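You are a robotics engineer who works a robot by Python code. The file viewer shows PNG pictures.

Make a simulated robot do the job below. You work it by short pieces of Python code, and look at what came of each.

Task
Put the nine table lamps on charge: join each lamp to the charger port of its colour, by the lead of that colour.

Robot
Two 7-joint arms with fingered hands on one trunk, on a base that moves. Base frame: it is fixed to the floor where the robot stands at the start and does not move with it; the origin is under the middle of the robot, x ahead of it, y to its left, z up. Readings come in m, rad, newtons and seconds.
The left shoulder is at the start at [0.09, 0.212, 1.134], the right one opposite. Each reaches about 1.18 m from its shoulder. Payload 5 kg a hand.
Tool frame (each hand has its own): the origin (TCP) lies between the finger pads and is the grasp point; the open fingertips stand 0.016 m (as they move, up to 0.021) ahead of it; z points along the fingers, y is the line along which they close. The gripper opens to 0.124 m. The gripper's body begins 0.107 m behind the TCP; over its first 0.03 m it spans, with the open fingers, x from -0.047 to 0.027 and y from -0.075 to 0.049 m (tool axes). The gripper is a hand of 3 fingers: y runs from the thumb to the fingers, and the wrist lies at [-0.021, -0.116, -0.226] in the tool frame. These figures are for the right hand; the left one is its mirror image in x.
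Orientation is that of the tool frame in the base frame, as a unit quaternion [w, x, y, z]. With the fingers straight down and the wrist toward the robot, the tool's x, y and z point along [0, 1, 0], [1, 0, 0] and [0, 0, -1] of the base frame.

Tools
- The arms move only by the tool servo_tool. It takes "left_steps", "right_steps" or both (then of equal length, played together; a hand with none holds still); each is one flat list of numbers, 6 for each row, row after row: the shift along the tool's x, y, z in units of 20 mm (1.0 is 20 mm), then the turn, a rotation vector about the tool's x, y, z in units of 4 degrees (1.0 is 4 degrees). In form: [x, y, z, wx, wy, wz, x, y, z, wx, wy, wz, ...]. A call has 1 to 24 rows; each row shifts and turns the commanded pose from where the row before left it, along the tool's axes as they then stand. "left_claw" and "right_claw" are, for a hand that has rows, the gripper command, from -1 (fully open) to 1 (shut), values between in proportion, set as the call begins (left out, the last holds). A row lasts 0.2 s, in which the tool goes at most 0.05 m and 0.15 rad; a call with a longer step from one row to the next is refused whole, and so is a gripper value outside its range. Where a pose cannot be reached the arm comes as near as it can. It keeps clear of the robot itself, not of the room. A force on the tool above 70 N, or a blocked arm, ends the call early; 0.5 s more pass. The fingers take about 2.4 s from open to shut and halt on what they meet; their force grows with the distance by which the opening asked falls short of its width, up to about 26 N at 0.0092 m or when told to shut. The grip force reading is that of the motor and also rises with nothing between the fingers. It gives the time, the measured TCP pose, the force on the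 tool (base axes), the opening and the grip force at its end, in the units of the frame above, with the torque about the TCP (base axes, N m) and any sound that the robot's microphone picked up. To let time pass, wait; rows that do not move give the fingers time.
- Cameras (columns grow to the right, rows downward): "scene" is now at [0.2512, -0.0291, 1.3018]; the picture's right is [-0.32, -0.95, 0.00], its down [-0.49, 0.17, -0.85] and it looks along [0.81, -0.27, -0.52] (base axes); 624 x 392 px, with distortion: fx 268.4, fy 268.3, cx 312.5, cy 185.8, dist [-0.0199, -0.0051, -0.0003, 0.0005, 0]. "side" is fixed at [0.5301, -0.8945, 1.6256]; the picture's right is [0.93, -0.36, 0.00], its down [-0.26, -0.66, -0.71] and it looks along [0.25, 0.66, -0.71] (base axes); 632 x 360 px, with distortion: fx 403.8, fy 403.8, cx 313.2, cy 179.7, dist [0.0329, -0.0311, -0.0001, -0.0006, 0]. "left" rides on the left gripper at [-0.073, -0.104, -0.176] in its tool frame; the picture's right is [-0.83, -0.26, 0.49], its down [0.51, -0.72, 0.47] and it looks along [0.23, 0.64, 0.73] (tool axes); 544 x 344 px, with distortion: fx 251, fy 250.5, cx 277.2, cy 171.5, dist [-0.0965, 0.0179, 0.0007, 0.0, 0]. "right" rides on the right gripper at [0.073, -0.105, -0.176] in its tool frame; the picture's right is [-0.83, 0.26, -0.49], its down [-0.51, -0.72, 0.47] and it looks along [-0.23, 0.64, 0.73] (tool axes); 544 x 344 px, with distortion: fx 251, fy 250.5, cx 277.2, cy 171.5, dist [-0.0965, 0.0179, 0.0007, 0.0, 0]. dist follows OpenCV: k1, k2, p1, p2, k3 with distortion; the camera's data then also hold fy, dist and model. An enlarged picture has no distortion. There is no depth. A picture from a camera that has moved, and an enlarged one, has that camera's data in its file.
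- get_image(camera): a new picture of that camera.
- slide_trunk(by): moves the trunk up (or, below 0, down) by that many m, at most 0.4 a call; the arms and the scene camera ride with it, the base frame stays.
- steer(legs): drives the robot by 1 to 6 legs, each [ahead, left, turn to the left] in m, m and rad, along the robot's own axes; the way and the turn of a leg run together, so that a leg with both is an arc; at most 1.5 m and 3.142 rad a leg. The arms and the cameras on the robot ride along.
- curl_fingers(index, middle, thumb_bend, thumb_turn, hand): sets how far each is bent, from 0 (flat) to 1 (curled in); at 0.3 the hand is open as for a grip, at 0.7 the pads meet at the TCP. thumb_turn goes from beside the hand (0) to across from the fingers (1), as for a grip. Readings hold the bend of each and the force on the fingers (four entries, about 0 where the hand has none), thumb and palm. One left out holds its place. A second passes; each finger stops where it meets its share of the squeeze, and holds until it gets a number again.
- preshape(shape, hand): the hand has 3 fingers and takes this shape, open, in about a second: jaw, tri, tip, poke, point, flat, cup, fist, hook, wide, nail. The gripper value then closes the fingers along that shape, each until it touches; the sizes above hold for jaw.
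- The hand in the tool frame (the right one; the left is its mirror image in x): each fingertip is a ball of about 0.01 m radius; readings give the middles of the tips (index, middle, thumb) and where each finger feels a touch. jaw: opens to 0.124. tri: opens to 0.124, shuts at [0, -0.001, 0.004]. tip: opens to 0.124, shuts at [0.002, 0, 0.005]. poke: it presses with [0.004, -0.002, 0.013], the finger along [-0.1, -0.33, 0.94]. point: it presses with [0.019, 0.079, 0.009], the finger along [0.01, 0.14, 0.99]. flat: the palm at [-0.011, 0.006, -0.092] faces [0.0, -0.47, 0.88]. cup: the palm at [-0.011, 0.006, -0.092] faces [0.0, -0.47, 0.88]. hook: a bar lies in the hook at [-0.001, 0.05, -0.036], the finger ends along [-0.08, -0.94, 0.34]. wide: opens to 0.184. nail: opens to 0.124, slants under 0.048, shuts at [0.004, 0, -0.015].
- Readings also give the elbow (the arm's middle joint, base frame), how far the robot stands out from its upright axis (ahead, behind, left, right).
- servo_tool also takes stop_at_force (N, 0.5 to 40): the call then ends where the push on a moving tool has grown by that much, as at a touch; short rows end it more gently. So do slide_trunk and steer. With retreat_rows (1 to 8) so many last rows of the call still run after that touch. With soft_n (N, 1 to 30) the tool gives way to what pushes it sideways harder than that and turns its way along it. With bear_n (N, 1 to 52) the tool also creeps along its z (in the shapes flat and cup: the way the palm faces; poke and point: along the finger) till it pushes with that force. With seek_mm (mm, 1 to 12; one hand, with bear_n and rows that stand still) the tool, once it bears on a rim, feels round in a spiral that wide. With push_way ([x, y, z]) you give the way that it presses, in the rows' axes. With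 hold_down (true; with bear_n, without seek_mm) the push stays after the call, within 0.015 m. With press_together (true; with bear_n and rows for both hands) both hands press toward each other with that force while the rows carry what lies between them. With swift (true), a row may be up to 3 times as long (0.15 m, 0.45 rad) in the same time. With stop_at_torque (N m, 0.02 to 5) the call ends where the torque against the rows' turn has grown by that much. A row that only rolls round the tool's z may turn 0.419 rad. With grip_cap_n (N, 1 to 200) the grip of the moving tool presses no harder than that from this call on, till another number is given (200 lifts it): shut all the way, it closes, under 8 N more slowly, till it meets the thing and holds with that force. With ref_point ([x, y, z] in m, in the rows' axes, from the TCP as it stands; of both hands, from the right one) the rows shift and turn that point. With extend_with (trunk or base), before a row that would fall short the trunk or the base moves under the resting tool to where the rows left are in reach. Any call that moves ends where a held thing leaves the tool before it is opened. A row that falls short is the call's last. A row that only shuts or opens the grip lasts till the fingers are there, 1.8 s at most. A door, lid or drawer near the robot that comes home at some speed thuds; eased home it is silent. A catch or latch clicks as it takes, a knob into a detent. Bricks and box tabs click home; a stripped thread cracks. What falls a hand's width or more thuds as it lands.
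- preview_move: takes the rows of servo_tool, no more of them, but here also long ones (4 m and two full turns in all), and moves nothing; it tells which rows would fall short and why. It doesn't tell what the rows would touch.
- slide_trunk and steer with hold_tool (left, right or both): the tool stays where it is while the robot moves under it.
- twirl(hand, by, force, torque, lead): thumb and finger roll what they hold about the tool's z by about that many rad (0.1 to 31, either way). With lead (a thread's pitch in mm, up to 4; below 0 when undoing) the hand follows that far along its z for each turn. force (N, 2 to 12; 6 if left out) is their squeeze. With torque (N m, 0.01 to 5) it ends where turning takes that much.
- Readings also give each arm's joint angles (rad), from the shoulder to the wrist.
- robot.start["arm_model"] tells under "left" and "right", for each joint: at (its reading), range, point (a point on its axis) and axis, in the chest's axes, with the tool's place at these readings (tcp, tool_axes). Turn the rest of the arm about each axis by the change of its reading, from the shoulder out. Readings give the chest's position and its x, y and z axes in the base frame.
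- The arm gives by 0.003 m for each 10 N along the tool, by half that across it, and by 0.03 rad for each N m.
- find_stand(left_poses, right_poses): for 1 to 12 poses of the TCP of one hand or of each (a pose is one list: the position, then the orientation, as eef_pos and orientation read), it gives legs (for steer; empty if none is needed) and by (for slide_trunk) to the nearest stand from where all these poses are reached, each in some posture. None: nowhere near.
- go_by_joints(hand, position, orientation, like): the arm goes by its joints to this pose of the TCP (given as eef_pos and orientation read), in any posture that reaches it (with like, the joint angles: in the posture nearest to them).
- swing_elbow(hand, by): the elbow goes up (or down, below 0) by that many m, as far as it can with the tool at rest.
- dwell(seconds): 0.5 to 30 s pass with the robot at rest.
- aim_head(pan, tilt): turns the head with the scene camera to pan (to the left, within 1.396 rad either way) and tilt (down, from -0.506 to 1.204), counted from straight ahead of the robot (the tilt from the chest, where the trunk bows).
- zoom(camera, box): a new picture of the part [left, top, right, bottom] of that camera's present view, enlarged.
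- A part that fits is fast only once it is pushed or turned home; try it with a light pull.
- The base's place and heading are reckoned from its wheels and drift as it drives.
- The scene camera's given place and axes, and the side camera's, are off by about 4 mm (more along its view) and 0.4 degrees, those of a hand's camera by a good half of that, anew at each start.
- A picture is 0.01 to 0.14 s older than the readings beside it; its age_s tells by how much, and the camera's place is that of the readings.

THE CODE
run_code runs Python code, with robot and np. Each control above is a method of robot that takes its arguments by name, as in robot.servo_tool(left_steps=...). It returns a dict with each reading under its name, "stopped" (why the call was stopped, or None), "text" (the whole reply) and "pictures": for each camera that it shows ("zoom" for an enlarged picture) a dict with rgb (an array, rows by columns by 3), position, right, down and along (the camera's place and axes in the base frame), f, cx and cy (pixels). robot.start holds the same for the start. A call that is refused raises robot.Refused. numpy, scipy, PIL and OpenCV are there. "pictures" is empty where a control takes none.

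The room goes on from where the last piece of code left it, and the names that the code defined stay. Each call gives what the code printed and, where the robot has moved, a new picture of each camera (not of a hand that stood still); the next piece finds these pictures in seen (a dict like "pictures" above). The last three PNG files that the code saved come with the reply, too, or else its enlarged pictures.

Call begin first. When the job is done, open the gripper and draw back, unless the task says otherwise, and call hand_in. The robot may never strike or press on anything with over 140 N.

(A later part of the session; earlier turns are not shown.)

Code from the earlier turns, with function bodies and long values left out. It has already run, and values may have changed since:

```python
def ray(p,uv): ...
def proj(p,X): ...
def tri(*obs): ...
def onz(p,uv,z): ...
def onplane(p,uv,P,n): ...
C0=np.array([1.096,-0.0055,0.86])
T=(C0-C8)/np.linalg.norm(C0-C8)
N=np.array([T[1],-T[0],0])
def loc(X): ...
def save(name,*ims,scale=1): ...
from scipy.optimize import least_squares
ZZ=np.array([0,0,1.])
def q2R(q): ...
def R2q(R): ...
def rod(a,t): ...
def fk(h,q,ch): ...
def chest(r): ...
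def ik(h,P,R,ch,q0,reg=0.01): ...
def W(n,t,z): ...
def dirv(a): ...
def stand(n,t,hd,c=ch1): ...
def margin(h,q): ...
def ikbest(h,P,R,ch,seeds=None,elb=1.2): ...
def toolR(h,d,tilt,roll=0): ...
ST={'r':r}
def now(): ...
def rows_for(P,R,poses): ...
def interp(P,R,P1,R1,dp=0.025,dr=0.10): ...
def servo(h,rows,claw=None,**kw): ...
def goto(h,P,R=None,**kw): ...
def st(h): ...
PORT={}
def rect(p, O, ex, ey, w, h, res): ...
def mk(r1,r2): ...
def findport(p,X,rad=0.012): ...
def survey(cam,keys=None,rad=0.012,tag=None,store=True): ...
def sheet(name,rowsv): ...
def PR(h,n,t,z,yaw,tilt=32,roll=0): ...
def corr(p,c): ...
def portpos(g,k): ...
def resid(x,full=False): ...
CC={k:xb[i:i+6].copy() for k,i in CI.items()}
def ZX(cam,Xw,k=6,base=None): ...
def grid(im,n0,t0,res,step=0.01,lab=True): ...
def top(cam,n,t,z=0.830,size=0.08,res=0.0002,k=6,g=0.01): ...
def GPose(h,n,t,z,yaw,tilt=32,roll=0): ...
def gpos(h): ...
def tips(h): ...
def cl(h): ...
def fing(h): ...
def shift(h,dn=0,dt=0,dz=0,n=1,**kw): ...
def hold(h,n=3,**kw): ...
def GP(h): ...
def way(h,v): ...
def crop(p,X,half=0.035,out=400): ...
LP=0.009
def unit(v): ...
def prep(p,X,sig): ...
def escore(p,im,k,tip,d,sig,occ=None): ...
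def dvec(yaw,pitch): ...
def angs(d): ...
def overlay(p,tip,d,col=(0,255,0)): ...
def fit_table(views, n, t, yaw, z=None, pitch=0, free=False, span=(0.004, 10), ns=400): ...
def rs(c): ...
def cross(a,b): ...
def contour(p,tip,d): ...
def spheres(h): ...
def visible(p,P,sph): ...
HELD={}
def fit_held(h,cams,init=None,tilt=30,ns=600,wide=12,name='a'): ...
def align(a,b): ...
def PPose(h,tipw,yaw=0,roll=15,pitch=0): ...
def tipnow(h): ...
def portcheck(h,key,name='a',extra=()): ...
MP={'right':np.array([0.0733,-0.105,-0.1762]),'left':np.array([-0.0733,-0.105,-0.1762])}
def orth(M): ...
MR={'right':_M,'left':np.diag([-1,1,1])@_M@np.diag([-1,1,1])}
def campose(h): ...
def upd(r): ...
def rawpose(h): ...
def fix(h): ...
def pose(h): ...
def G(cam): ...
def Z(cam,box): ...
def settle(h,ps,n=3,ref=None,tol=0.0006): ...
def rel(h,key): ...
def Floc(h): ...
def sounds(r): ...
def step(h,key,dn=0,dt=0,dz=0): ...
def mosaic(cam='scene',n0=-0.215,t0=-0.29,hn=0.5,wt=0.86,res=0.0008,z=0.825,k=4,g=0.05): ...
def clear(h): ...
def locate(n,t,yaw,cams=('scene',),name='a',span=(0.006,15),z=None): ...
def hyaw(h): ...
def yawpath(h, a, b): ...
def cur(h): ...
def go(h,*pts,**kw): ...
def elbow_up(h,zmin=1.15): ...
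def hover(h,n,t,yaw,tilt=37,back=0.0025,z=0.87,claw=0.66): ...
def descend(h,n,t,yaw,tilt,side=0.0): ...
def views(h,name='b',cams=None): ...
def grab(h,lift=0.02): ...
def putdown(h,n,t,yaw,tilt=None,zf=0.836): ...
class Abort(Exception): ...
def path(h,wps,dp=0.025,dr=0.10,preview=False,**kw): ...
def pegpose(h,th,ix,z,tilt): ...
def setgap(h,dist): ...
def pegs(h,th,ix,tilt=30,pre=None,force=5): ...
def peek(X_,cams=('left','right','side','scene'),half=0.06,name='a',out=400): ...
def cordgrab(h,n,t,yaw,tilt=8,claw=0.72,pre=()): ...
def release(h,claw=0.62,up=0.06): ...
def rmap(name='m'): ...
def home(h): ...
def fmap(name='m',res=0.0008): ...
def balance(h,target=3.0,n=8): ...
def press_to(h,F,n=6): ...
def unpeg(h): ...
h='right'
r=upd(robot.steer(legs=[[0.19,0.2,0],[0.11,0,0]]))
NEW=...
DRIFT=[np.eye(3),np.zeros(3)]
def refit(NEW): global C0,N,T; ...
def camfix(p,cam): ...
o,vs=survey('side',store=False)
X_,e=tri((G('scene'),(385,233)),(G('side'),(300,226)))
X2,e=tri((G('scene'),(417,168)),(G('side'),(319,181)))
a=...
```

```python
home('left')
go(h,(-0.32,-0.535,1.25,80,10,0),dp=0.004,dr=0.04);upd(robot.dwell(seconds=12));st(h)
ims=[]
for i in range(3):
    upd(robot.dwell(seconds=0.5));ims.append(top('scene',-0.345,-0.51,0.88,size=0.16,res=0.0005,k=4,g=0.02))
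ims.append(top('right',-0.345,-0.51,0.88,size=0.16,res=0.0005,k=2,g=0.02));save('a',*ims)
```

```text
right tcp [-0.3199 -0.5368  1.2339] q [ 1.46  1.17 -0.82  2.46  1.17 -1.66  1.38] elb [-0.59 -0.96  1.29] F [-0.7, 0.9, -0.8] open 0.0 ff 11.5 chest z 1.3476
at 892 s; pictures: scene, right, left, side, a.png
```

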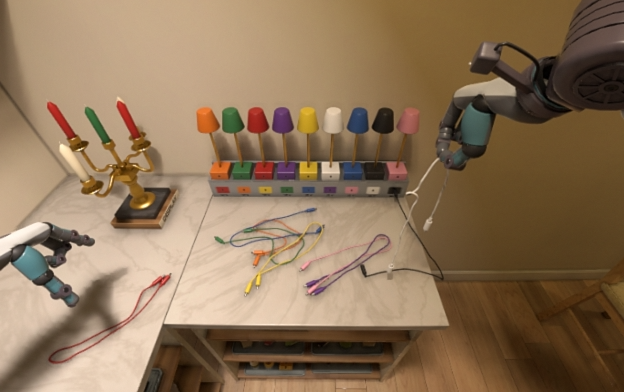

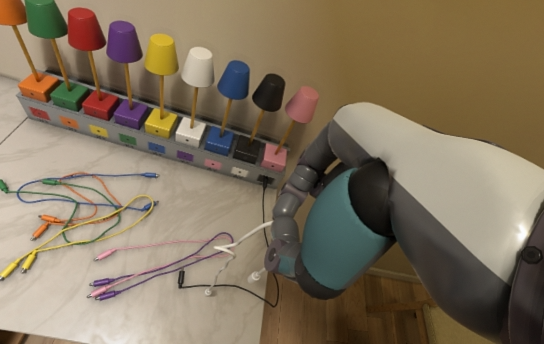

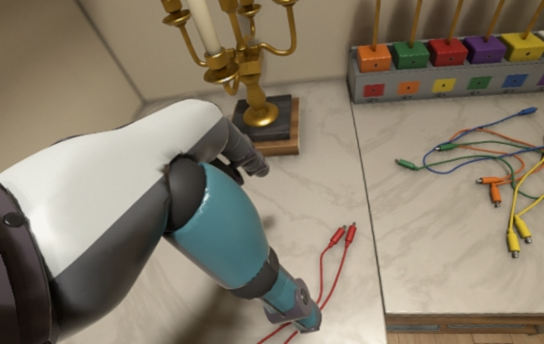

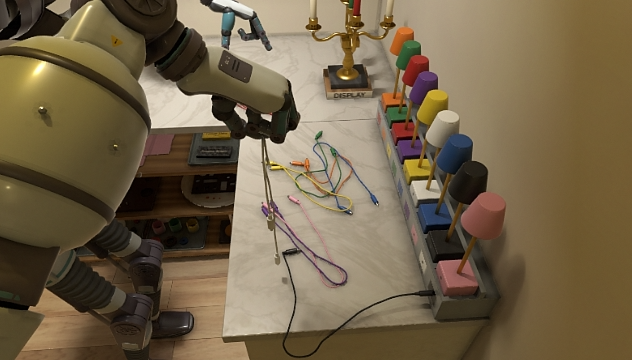

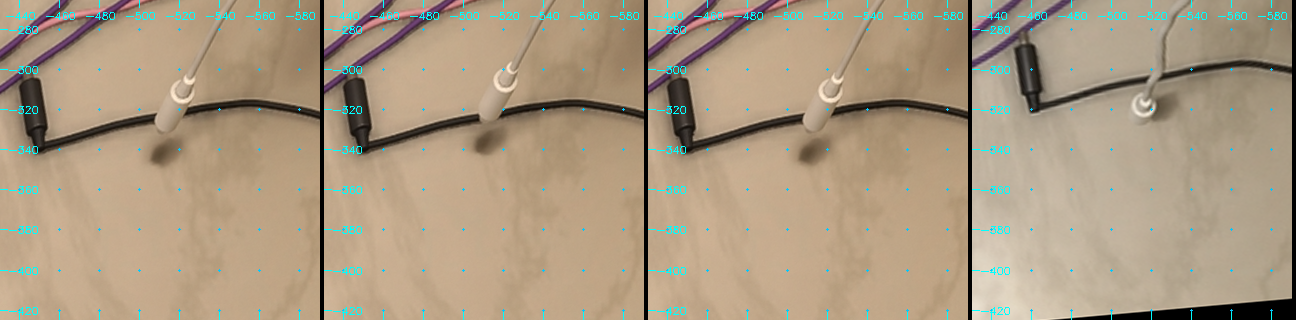

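```python
go(h,(-0.338,-0.535,1.225,115,10,0),dp=0.003,dr=0.025);upd(robot.dwell(seconds=3))
go(h,(-0.338,-0.535,1.195,115,10,0),(-0.31,-0.53,1.16,110,10,0),dp=0.003,dr=0.03)
go(h,(-0.22,-0.49,1.09,100,10,0),(-0.135,-0.44,1.03,90,12,0),dp=0.005,dr=0.03);upd(robot.dwell(seconds=2));st(h);print(cl(h))
```

```text
right tcp [-0.1351 -0.4417  1.0139] q [ 1.2   0.83 -1.02  1.99  0.75 -1.28  1.1 ] elb [-0.51 -0.86  1.15] F [-0.3, 0.2, 0.3] open 0.0 ff 11.7 chest z 1.3469
{'table': 0.26, 'lamps': 0.172, 'candles': 0.528, 'shelf': 0.885}
at 922 s; pictures: scene, right, side
```

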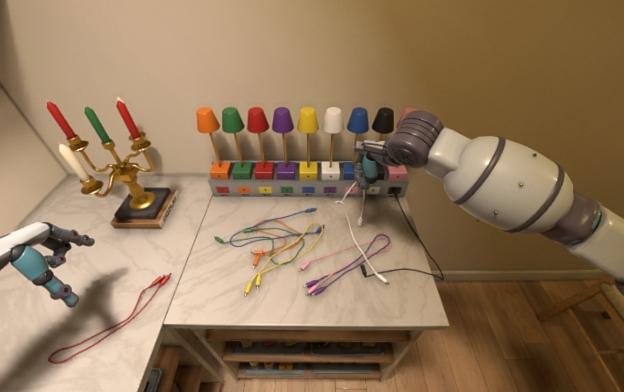

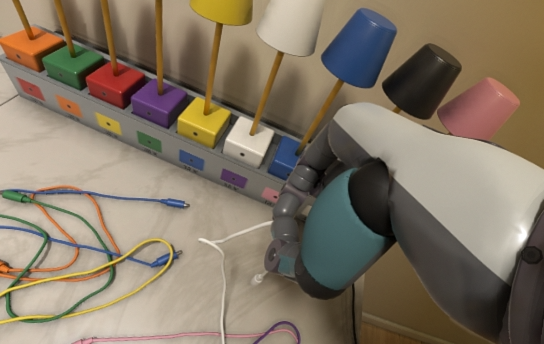

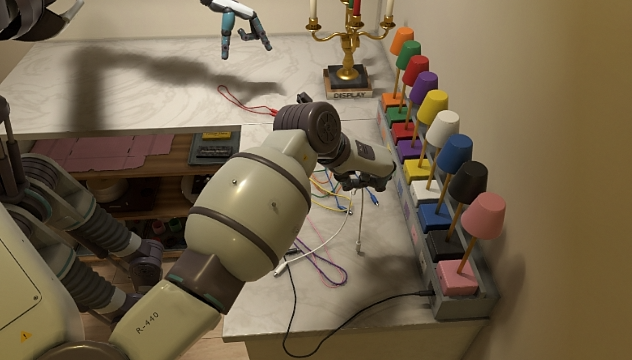

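```python
go(h,(-0.13,-0.40,1.03,115,8,0),(-0.13,-0.405,1.005,120,8,0),(-0.13,-0.45,0.955,125,8,0),(-0.135,-0.51,0.895,125,8,0),(-0.14,-0.545,0.848,125,8,0),dp=0.005,dr=0.04);print(cl(h))
release(h);home(h);rmap()
```

```text
{'table': 0.136, 'lamps': 0.129, 'candles': 0.687, 'shelf': 1.051}
at 945 s; pictures: scene, right, side, m.png
```

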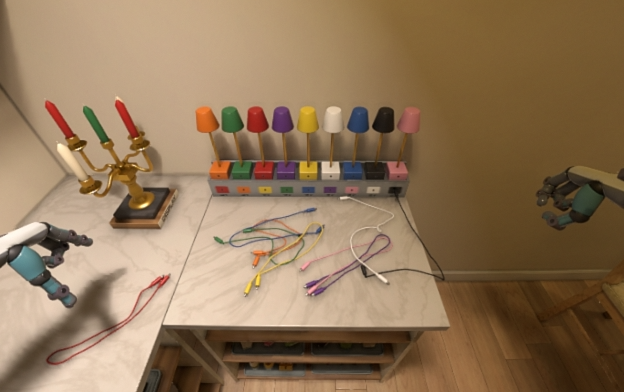

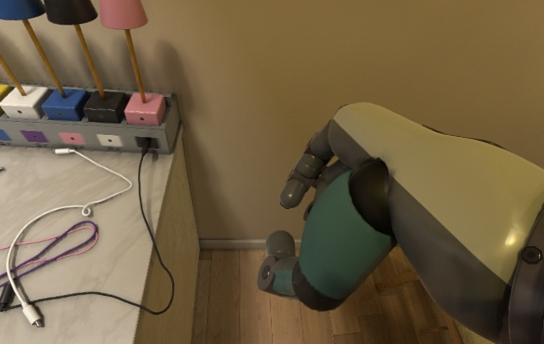

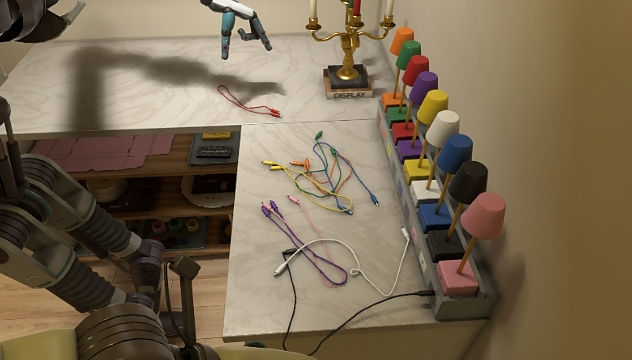

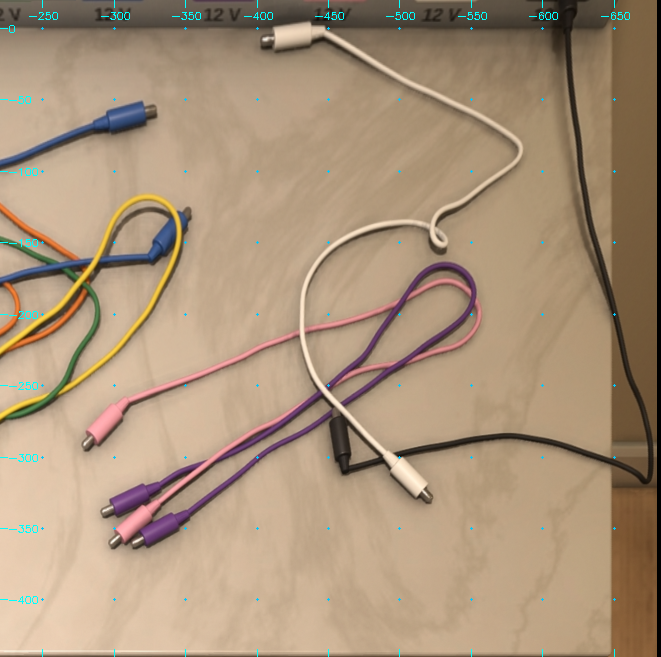

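```python
h='right';n,t,y=locate(-0.316,-0.507,226,cams=('scene','right'))
w=yawpath(h,cur(h),(-0.27,-0.6,0.98,150,20,0))+yawpath(h,(-0.27,-0.6,0.98,150,20,0),(n,t,0.94,y,37,0))+[GPose(h,n,t,0.832,y,37)];print(path(h,w,preview=True))
go(h,(-0.27,-0.6,0.98,150,20,0));A=hover(h,n,t,y);descend(h,*A);views(h)
```

```text
plug middle [-0.3167 -0.5053] yaw 228.6 score 44
every row is in reach
right fingertips at the last pose, as now bent (base frame): [[0.632, -0.379, 0.831], [0.68, -0.382, 0.855], [0.657, -0.416, 0.832]]
right tcp [-0.321  -0.5053  0.8564] q [ 1.43  0.61 -1.62  1.43  1.96 -1.8  -1.33] elb [-0.42 -0.77  1.18] F [-0.3, -0.5, -0.7] open 0.0212 ff 0.0 chest z 1.346
{'table': 0.117, 'lamps': 0.06, 'candles': 0.522, 'shelf': 0.96}
STOPPED stopped in row 15 (right hand): the force on the tool changed by as much as was asked; the commanded pose now lies on the row's line, as far along as 
down at [-0.3149 -0.5044  0.8319]
tips [0.0056, 0.0213, -0.0139] [0.0016, -0.0218, -0.0165] ff [0.0, 0.0, 0.0, 0.1, 0.0, 0.1] touch None open 0.0221 grip 0.1 F [-0.35, -1.1, 1.91]
at 963 s; pictures: scene, right, side, a.png, b.png
```

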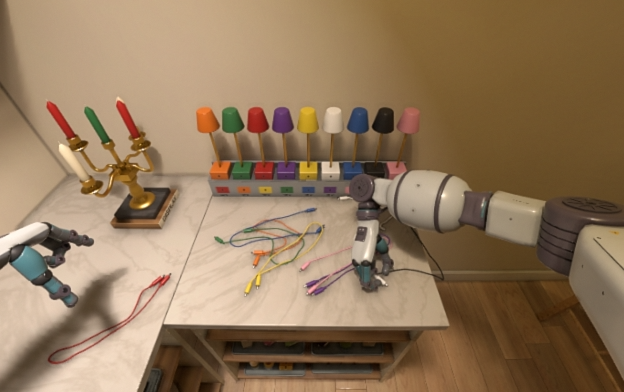

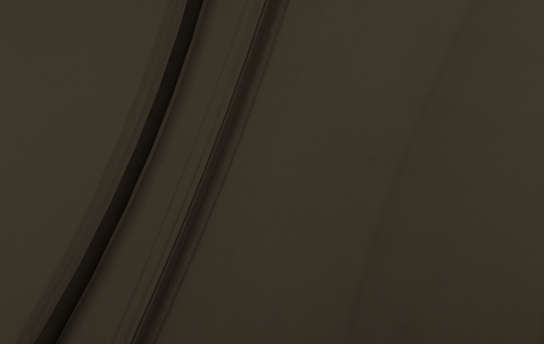

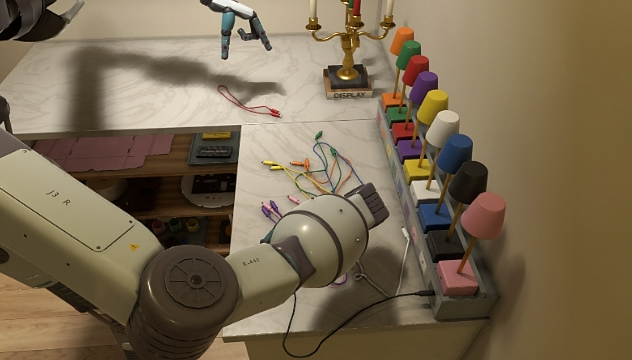

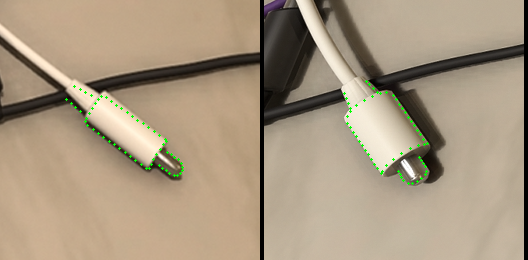

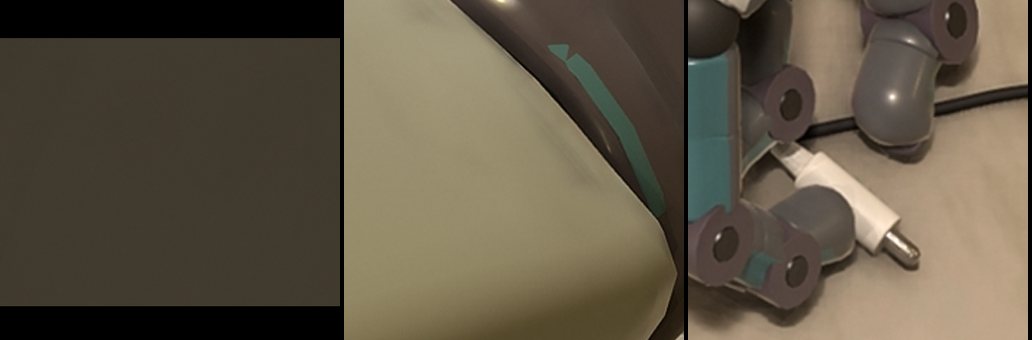

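```python
ok=grab(h,0.03);print(ok);a=peek(W(*gpos(h)),cams=('scene',),half=0.045,name=None,out=340)
if ok:
    go(h,(-0.30,-0.50,0.92,200,37,0),(-0.27,-0.50,1.0,140,37,0),(-0.25,-0.50,1.10,90,37,0),dp=0.01,dr=0.07);hold(h,2);fing(h);st(h)
    a+=peek(W(*gpos(h)),cams=(h,'scene','side'),half=0.045,name=None,out=340)
save('a',*a)
```

```text
tips [0.0053, 0.0161, -0.014] [0.003, -0.0105, -0.0164] ff [8.8, 0.1, 0.0, 0.1, 8.8, 0.1] touch [[-0.0004, 0.0093, -0.0068], None, [-0.0005, -0.0024, -0.0067]] open 0.0049 grip 11.7 F [-0.13, 0.1, -0.29]
True
tips [0.0053, 0.0161, -0.014] [0.0024, -0.0106, -0.0176] ff [10.3, 0.0, 0.1, 0.1, 9.2, 0.0] touch [[0.0007, 0.0094, -0.0077], None, [0.001, -0.0025, -0.0087]] open 0.0053 grip 12.2 F [0.16, 0.1, -0.29]
right tcp [-0.2509 -0.4939  1.0864] q [ 1.55  1.32 -1.46  2.26  1.05 -0.65  1.36] elb [-0.65 -0.98  1.3 ] F [-0.8, -0.4, 0.6] open 0.0053 ff 12.2 chest z 1.3454
at 983 s; pictures: scene, right, side, a.png
```

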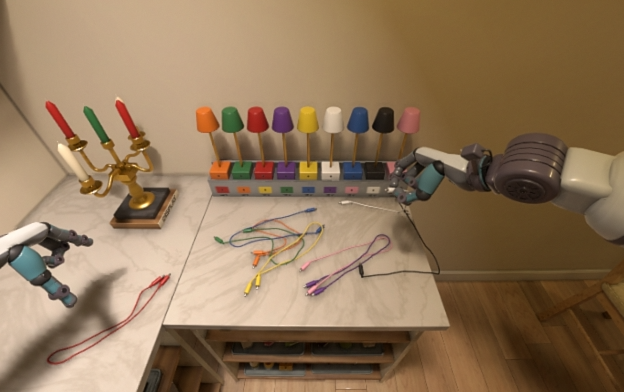

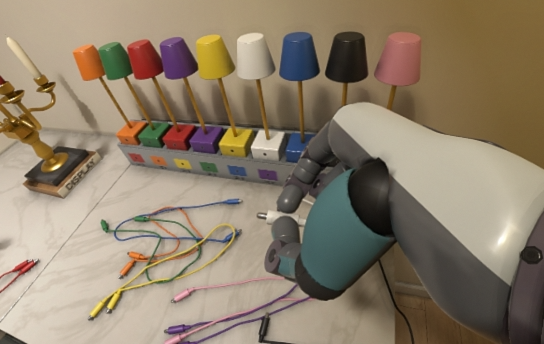

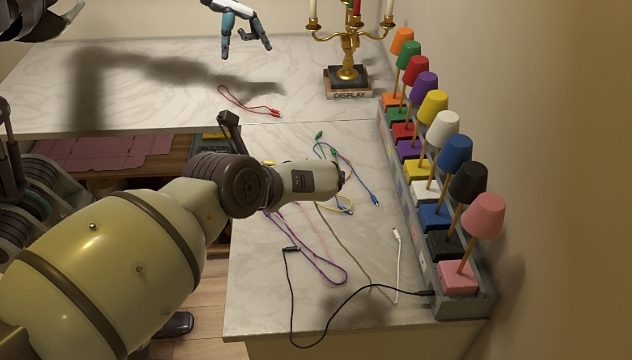

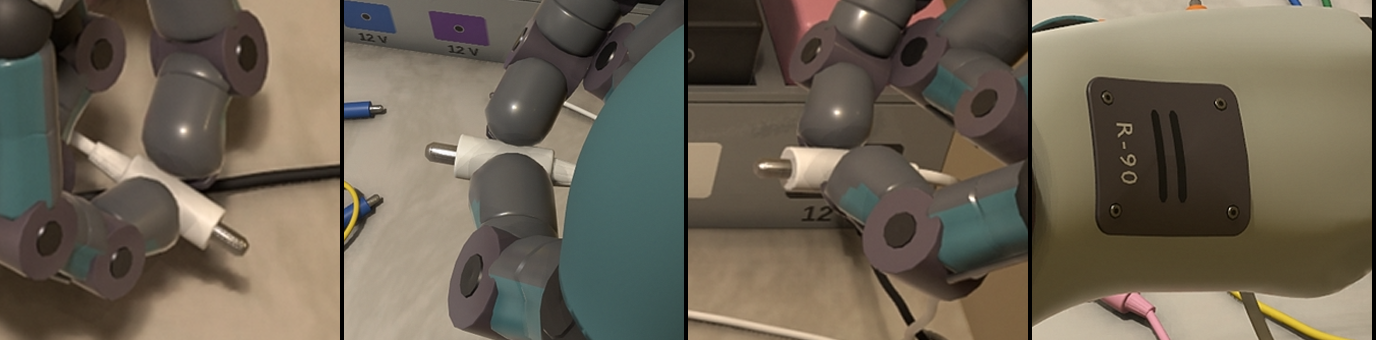

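```python
r=go(h,(-0.26,-0.42,1.25,90,37,0),(-0.27,-0.40,1.40,90,37,0),dp=0.008,stop_at_force=3);print(gpos(h))
if not r['stopped']: r=go(h,(-0.28,-0.40,1.49,90,37,0),dp=0.005,stop_at_force=3)
upd(robot.dwell(seconds=8));st(h);fing(h)
```

```text
[-0.2701 -0.4011  1.4011]
right tcp [-0.2784 -0.3936  1.4757] q [ 2.13  1.01 -1.16  2.14  1.61 -1.27  1.48] elb [-0.53 -0.91  1.44] F [-0.5, 0.4, -2.3] open 0.0044 ff 26.5 chest z 1.3449
tips [0.0051, 0.0154, -0.0139] [0.0028, -0.0086, -0.0165] ff [23.3, 0.0, 0.0, 0.1, 21.0, 0.0] touch [[0.0025, 0.0077, -0.0078], None, [0.0033, -0.0018, -0.0074]] open 0.0044 grip 26.5 F [0.12, -0.23, -1.05]
at 1011 s; pictures: scene, right, side
```

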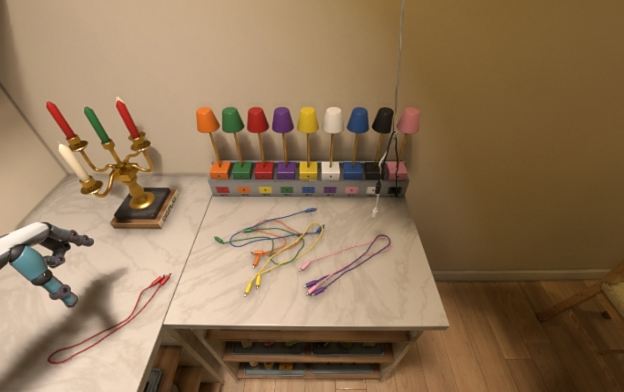

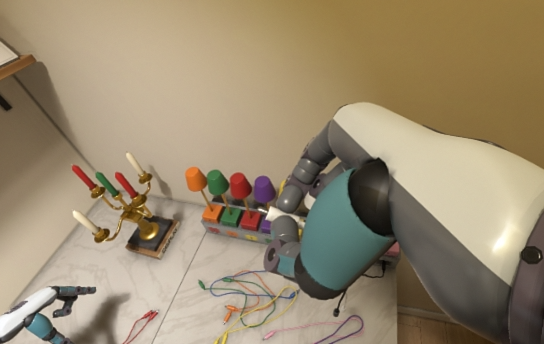

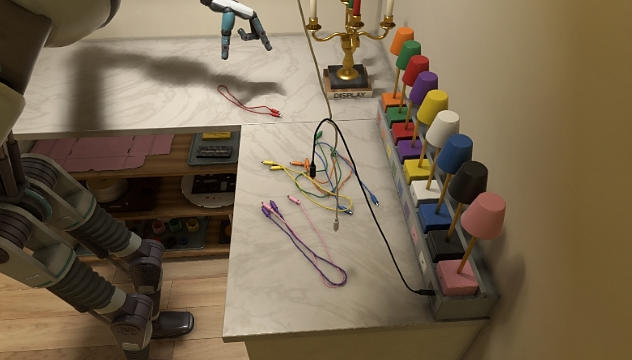

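```python
go(h,(-0.27,-0.405,1.47,90,37,0),dp=0.004);hold(h,3);print(Floc(h))
X_,e=tri((G('scene'),(394,135)),(G('side'),(329,122)));print(loc(X_),e)
peek(X_,cams=('scene','side'),half=0.06,out=450);
```

```text
[ 0.2  0.  -1. ]
[-0.2144 -0.4781  1.2196] [0.8, 0.8]
at 1015 s; pictures: scene, right, side, a.png
```

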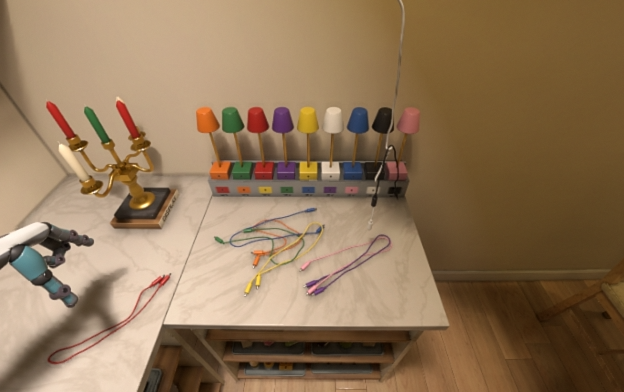

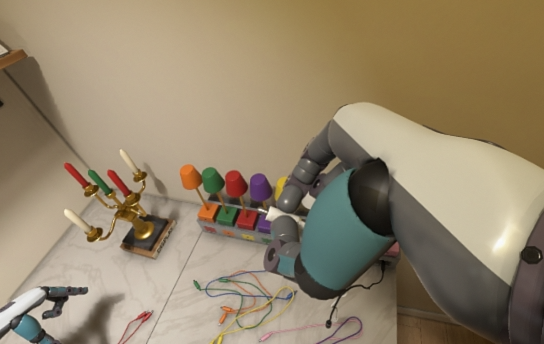

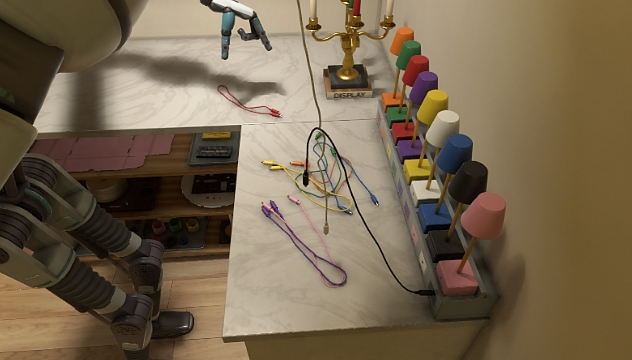

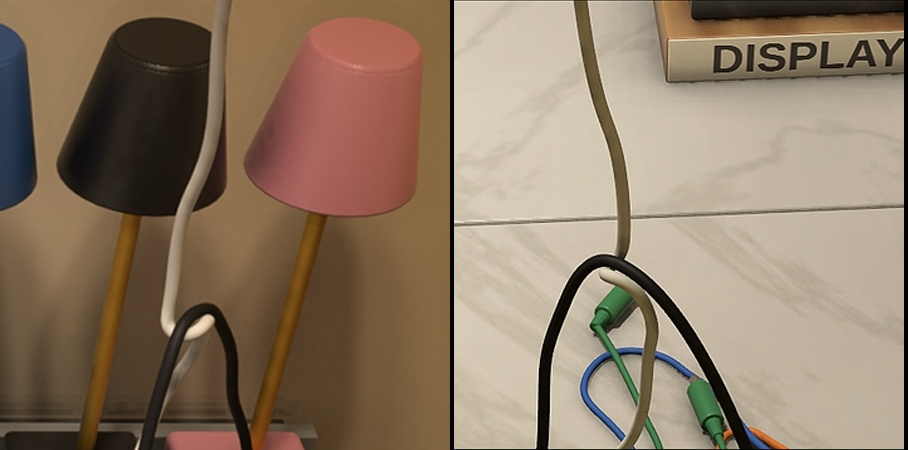

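```python
go(h,(-0.31,-0.41,1.42,100,37,0),(-0.365,-0.41,1.345,110,37,0),dp=0.003,dr=0.03,stop_at_force=3);upd(robot.dwell(seconds=5));st(h)
save('a',Z('side',[230,170,450,330])['rgb'],Z('scene',[290,170,450,330])['rgb'])
```

```text
['heard: thud']
right tcp [-0.367  -0.4039  1.3292] q [ 1.87  1.23 -1.18  2.38  1.73 -0.98  1.09] elb [-0.61 -0.97  1.36] F [0.1, -0.2, -0.1] open 0.005 ff 11.8 chest z 1.3476
at 1035 s; pictures: scene, right, side, a.png
```

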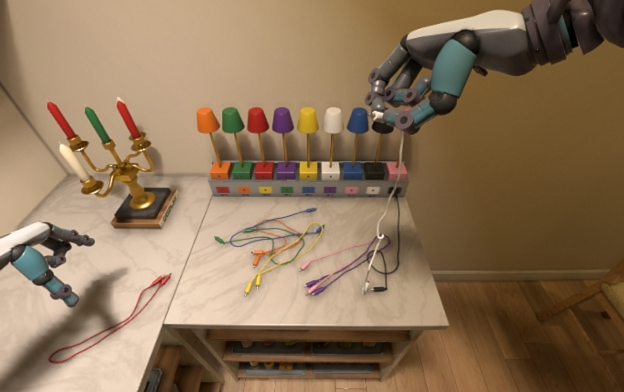

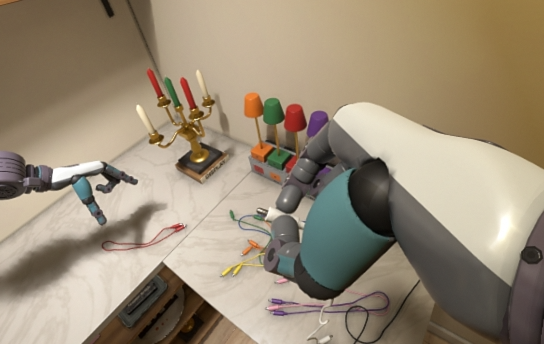

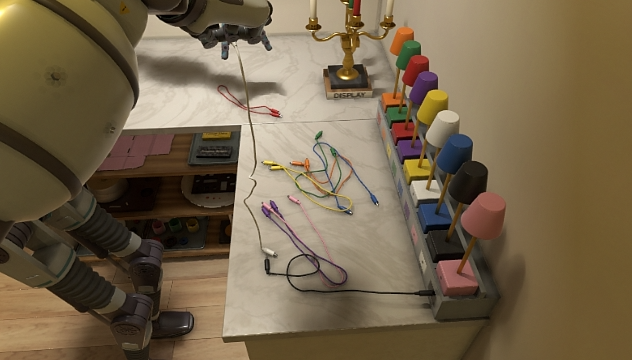

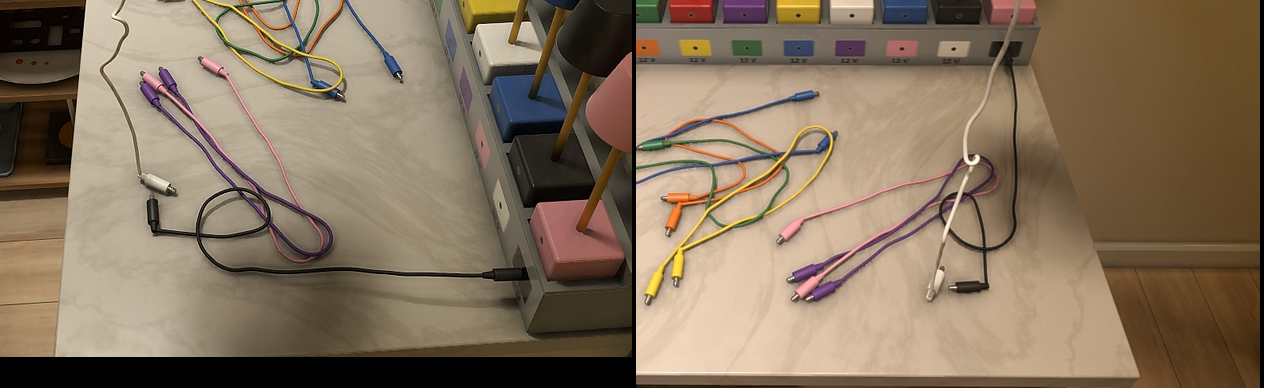

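```python
go(h,(-0.37,-0.39,1.385,115,37,0),(-0.378,-0.36,1.385,115,37,0),dp=0.003,dr=0.03);upd(robot.dwell(seconds=5))
go(h,(-0.378,-0.365,1.345,115,37,0),(-0.375,-0.43,1.30,120,37,0),dp=0.003,dr=0.03)
go(h,(-0.36,-0.58,1.19,115,37,0),(-0.27,-0.62,1.07,80,37,0),(-0.16,-0.58,0.96,35,37,0),(-0.10,-0.54,0.90,10,37,5),dp=0.007,dr=0.05);hold(h,3);st(h);print(cl(h));fing(h)
fix(h);fit_held(h,[h,'side'],tilt=37);
```

```text
right tcp [-0.0922 -0.5382  0.8857] q [ 1.21  0.77 -1.38  1.86  0.27 -1.61  2.75] elb [-0.5  -0.83  1.13] F [-0.4, 0.0, -0.1] open 0.006 ff 11.7 chest z 1.3461
{'table': 0.153, 'lamps': 0.136, 'candles': 0.543, 'shelf': 0.942}
tips [0.0052, 0.0146, -0.0135] [0.0028, -0.0096, -0.017] ff [9.8, 0.0, 0.0, 0.0, 9.1, 0.0] touch [[0.0011, 0.0083, -0.0078], None, [0.002, -0.0015, -0.0127]] open 0.006 grip 11.7 F [-0.1, 0.15, -0.14]
held: along 26.2 mm, off -0.5 -0.2 mm, yaw -2.2, droop -20.6 deg; tip [-0.0733 -0.5372  0.9047] [10.7 20.2] 60.1
at 1077 s; pictures: scene, right, side, a.png
```

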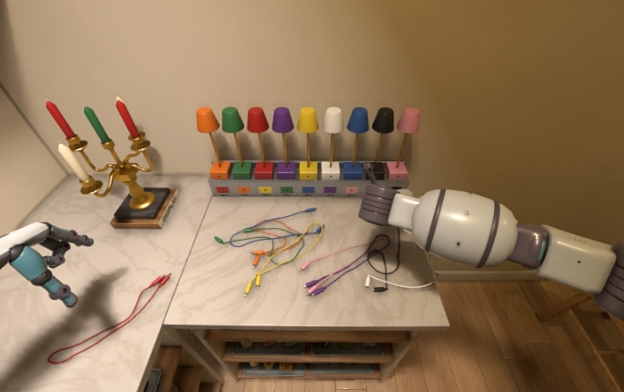

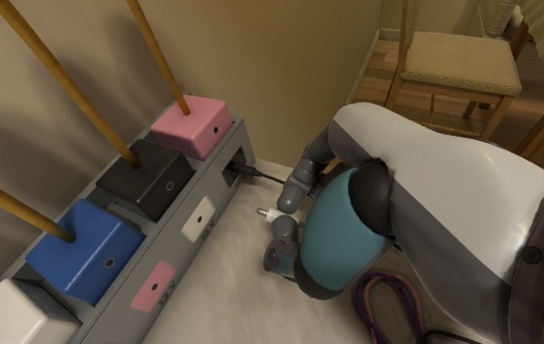

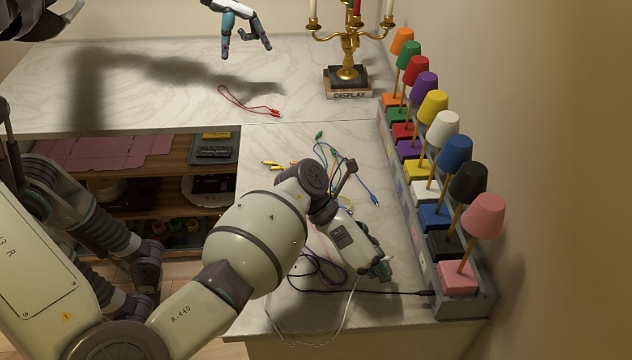

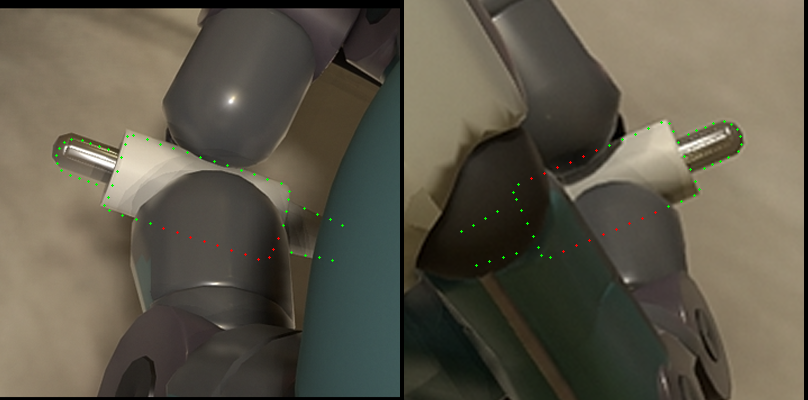

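```python
def eff_tilt(h): dt=HELD[h][1];return np.degrees(np.arctan2(dt[2],(1 if h=='right' else -1)*dt[0]))
def aim(h,key,roll=12,cams=None,gap=0.008):
    cams=cams or [h,'side']
    ps=PPose(h,PORT[key]-0.03*N+0.006*ZZ,0,roll);path(h,[ps],dp=0.008,dr=0.05)
    ps=PPose(h,PORT[key]-gap*N,0,roll);path(h,[ps],dp=0.005,dr=0.04);settle(h,ps,n=2)
    old=HELD[h];fit_held(h,cams,tilt=eff_tilt(h),wide=6,name='a')
    HELD[h]=(HELD[h][0],unit(HELD[h][1]+old[1]))
    P,R=pose(h);print('tilt %.1f'%eff_tilt(h),'cam',loc(P+R@MP[h]),'rel',rel(h,key),np.round(angs(tipnow(h)[1]),1));st(h);print(cl(h))
    return roll
def sounds(r): return [l for l in r['text'].split('\n') if l.startswith('heard')]
def push(h,key,roll,fmax=18):
    ps=PPose(h,PORT[key]-0.004*N,0,roll);path(h,[ps],dp=0.003,dr=0.03);settle(h,ps)
    snap=False;log=[]
    def stp(dn,dt=0,dz=0):
        P,R=pose(h);d=R.T@(dn*N+dt*T+dz*ZZ)/0.02;r=servo(h,[np.r_[d,0,0,0]]+[[0]*6]*4)
        e=rel(h,key);F=Floc(h);log.append('%s F%s %s'%(e,F,' '.join(sounds(r))))
        if r['stopped']:log.append(r['stopped'])
        return e,F,any('snap' in s for s in sounds(r))
    e=rel(h,key);F=np.zeros(3);hist=[e]
    for i in range(26):
        lat=np.zeros(2)
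        if e[0]<-0.5 and len(hist)>=2: lat=-0.5*np.clip(np.mean(hist[-2:],0)[1:],-2,2)*1e-3*(np.abs(np.mean(hist[-2:],0)[1:])>0.5)
        elif e[0]>2: lat=np.clip(F[1:]*(np.abs(F[1:])>1)*0.00012,-0.0005,0.0005)
        e,F,s=stp(0.0015 if F[0]>-3 else 0.001,*lat);hist.append(e)
        if s:snap=True;break
        if F[0]<-4.5 and e[0]<3.0:log.append('BLOCKED AT FACE');break
        if F[0]<-fmax or e[0]>14:log.append('NO SNAP');break
    if snap:
        stp(0.0007)
        for i in range(10):
            e,F,s=stp(-0.001 if Floc(h)[0]<-1.5 else -0.0006)
            if F[0]>1.0:break
        log.append('held a pull of %.1f N'%F[0]);stp(0.0005)
    print('\n'.join(log));return snap
def letgo(h,key):
    r=hold(h,6,claw=0.68);s=sounds(r)
    r=shift(h,dn=-0.008,dz=0.022,n=5);s+=sounds(r)
    if r['stopped']:shift(h,dn=-0.004,dz=0.012,n=3)
    r=shift(h,dn=-0.05,dz=0.04,n=5);s+=sounds(r);print('let go',s)
def seated(keys,cams=('side','scene'),name='b'):
    ims=[]
    for key in keys:
        X_=PORT[key]-0.015*N
        for c in cams: ims.append(overlay(crop(ZX(c,X_),X_,0.032,240),PORT[key]+LP*N,N))
    save(name,*ims)
key='C7';roll=aim(h,key,roll=6)
```

```text
held: along 25.4 mm, off -0.4 -0.4 mm, yaw -2.1, droop -2.0 deg; tip [-0.0064 -0.5261  0.8595] [-0.1  1.8] 51.3
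tilt 16.2 cam [-0.0091 -0.4382  1.0476] rel [-7.7  0.5  0.6] [-0.   0.8]
right tcp [-0.0314 -0.5229  0.8482] q [ 1.3   0.52 -1.32  1.41  0.58 -1.75  2.56] elb [-0.42 -0.74  1.13] F [-0.9, -0.7, -0.3] open 0.0056 ff 11.8 chest z 1.3468
{'table': 0.152, 'lamps': -0.011, 'candles': 0.478, 'shelf': 0.903}
at 1085 s; pictures: scene, right, side, a.png
```

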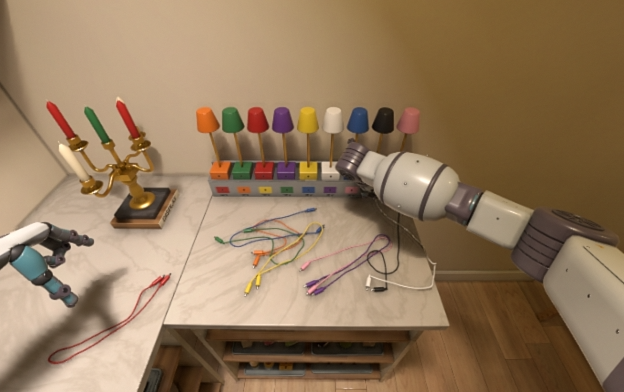

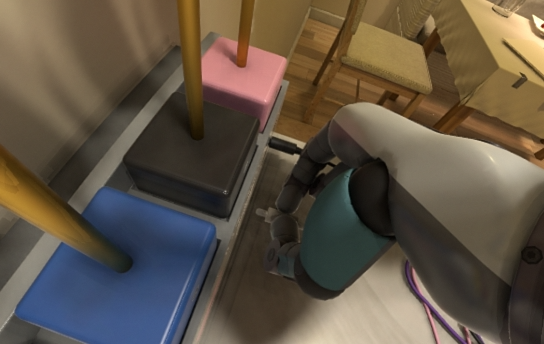

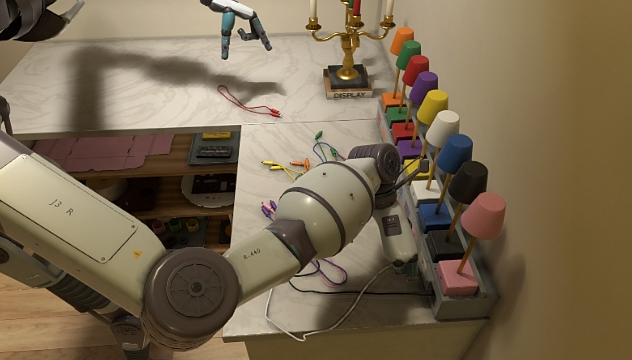

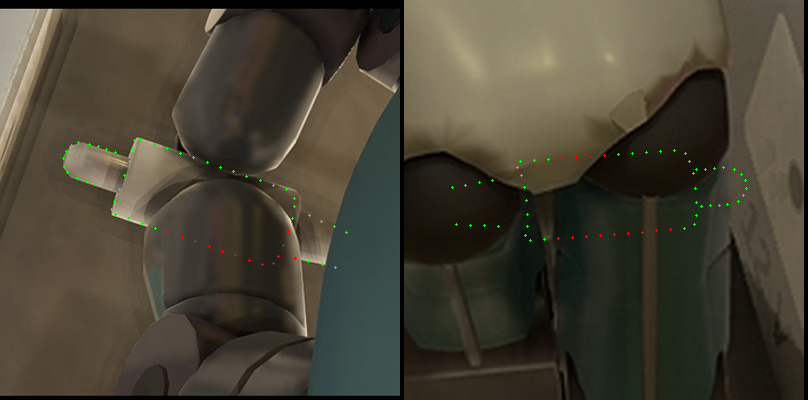

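```python
ok=push(h,key,roll)
if ok: letgo(h,key);home(h);seated(['C7','C8']);rmap()
```

```text
[-2.5 -1.1 -0.7] F[ 0.1 -0.4 -0. ] 
[-1.   0.3 -1.5] F[-0.2 -0.1 -0.2] 
[-0.4  0.4 -0. ] F[-0.2 -0.  -0.2] 
[ 1.2 -0.3  0. ] F[-0.3  0.2  0. ] 
[ 2.  -0.3  0.6] F[-1.2  0.6 -0.3] 
[4.5 0.1 0.5] F[-2.   0.8 -0.5] 
[ 5.3 -0.6 -0.3] F[-3.4  1.2 -0.2] 
[ 4.8 -0.8 -0.1] F[-4.9  1.2 -0.3] 
[ 5.9 -0.6  0.1] F[-6.3  1.2 -1. ] 
[ 5.9 -0.5  0. ] F[-6.4  1.  -1.2] 
[ 6.   0.1 -0.6] F[-7.7  1.  -0.5] 
[9.4 0.2 0.1] F[-5.7  1.2 -0.4] 
[10.1 -0.8 -0.4] F[-6.2  0.9 -0.5] heard: snap
[10.3 -0.7 -0.5] F[-5.8  0.4 -0.2] 
[10.3 -0.6 -0.5] F[-3.7  0.6  0.1] 
[10.3 -0.6 -0.5] F[-3.8  0.4 -0.2] 
[10.2  0.4 -0.2] F[-0.7  1.  -1.3] 
[ 9.4  1.1 -0.5] F[ 2.   0.8 -0.1] 
held a pull of 2.0 N
[ 9.6  1.1 -0.6] F[ 0.4 -0.  -0.2] 
let go []
at 1124 s; pictures: scene, right, side, b.png, m.png
```

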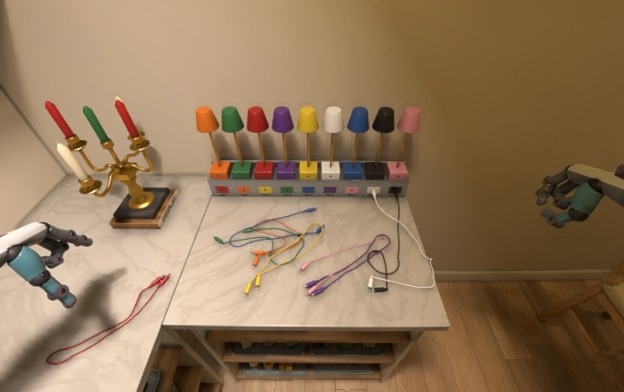

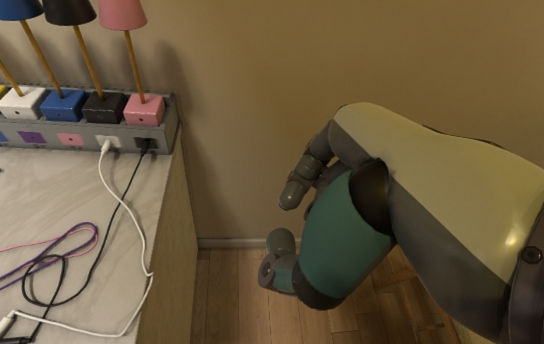

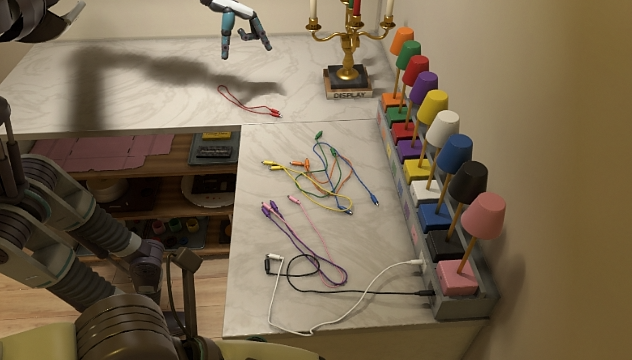

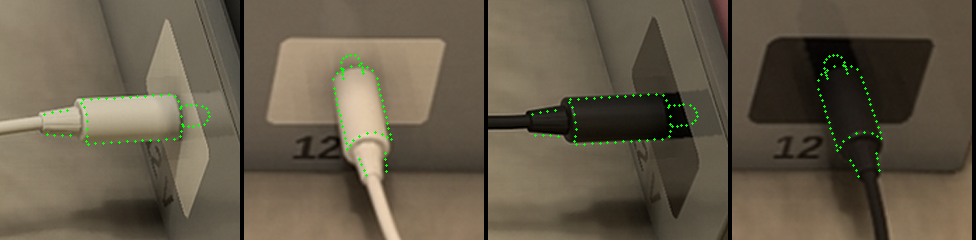

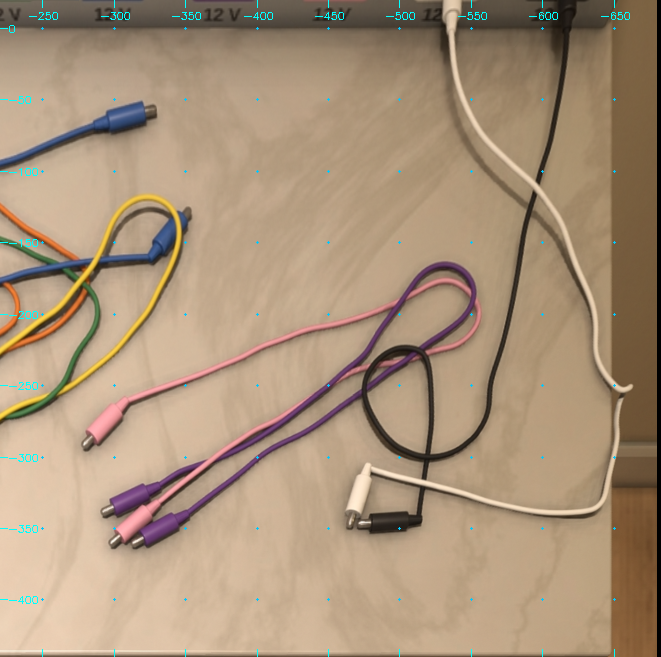

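```python
def IPose(h,n,t,z,yaw,tilt):
    R=toolR(h,dirv(yaw),tilt);return (W(n,t,z)-R@np.array(ST['r'][h+'_fingertips'][0]),R)
def nudge(h,strokes,yaw=None,tilt=10,z=0.8335):
    yaw=(90 if h=='right' else -90) if yaw is None else yaw
    if ST['r'][h+'_shape']!='poke':
        upd(robot.preshape(shape='poke',hand=h));hold(h,2)
    for s in strokes:
        n,t=s[0]
        if tips(h)[0][2]>0.93: go(h,(n,t,0.93,yaw,tilt,0));elbow_up(h)
        path(h,[IPose(h,n,t,0.875,yaw,tilt)],dp=0.015);ps=IPose(h,n,t,0.85,yaw,tilt);path(h,[ps],dp=0.01)
        settle(h,ps,n=2,ref=np.array(ST['r'][h+'_fingertips'][0]),tol=0.001)
        shift(h,dz=0.829-tips(h)[0][2],n=16,stop_at_force=3);hold(h,1);z0=tips(h)[0][2]
        shift(h,dz=0.001);z1=z0+0.0012
        path(h,[IPose(h,a,b,z1,yaw,tilt) for a,b in s[1:]],dp=0.003,stop_at_force=6);print('stroke at z',round(z0,4),'end',tips(h)[0],Floc(h))
        for i in range(2):
            if tips(h)[0][2]<0.865:shift(h,dz=0.878-tips(h)[0][2],n=5)
upd(robot.preshape(shape='poke',hand=h));hold(h,2);print(ST['r']['right_fingertips'])
nudge(h,[[(-0.297,-0.311),(-0.275,-0.297),(-0.268,-0.292)],[(-0.320,-0.364),(-0.368,-0.364),(-0.376,-0.345),(-0.378,-0.32)]])
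home(h);rmap()
```

```text
[[0.004, 0.0015, 0.0044], [-0.0129, -0.004, -0.0574], [0.008, -0.0047, -0.0488]]
stroke at z 0.8297 end [-0.2704 -0.2926  0.8323] [-0.6 -0.4  0.6]
stroke at z 0.8295 end [-0.377  -0.3192  0.831 ] [ 0.1 -0.7  3.6]
at 1171 s; pictures: scene, right, side, m.png
```

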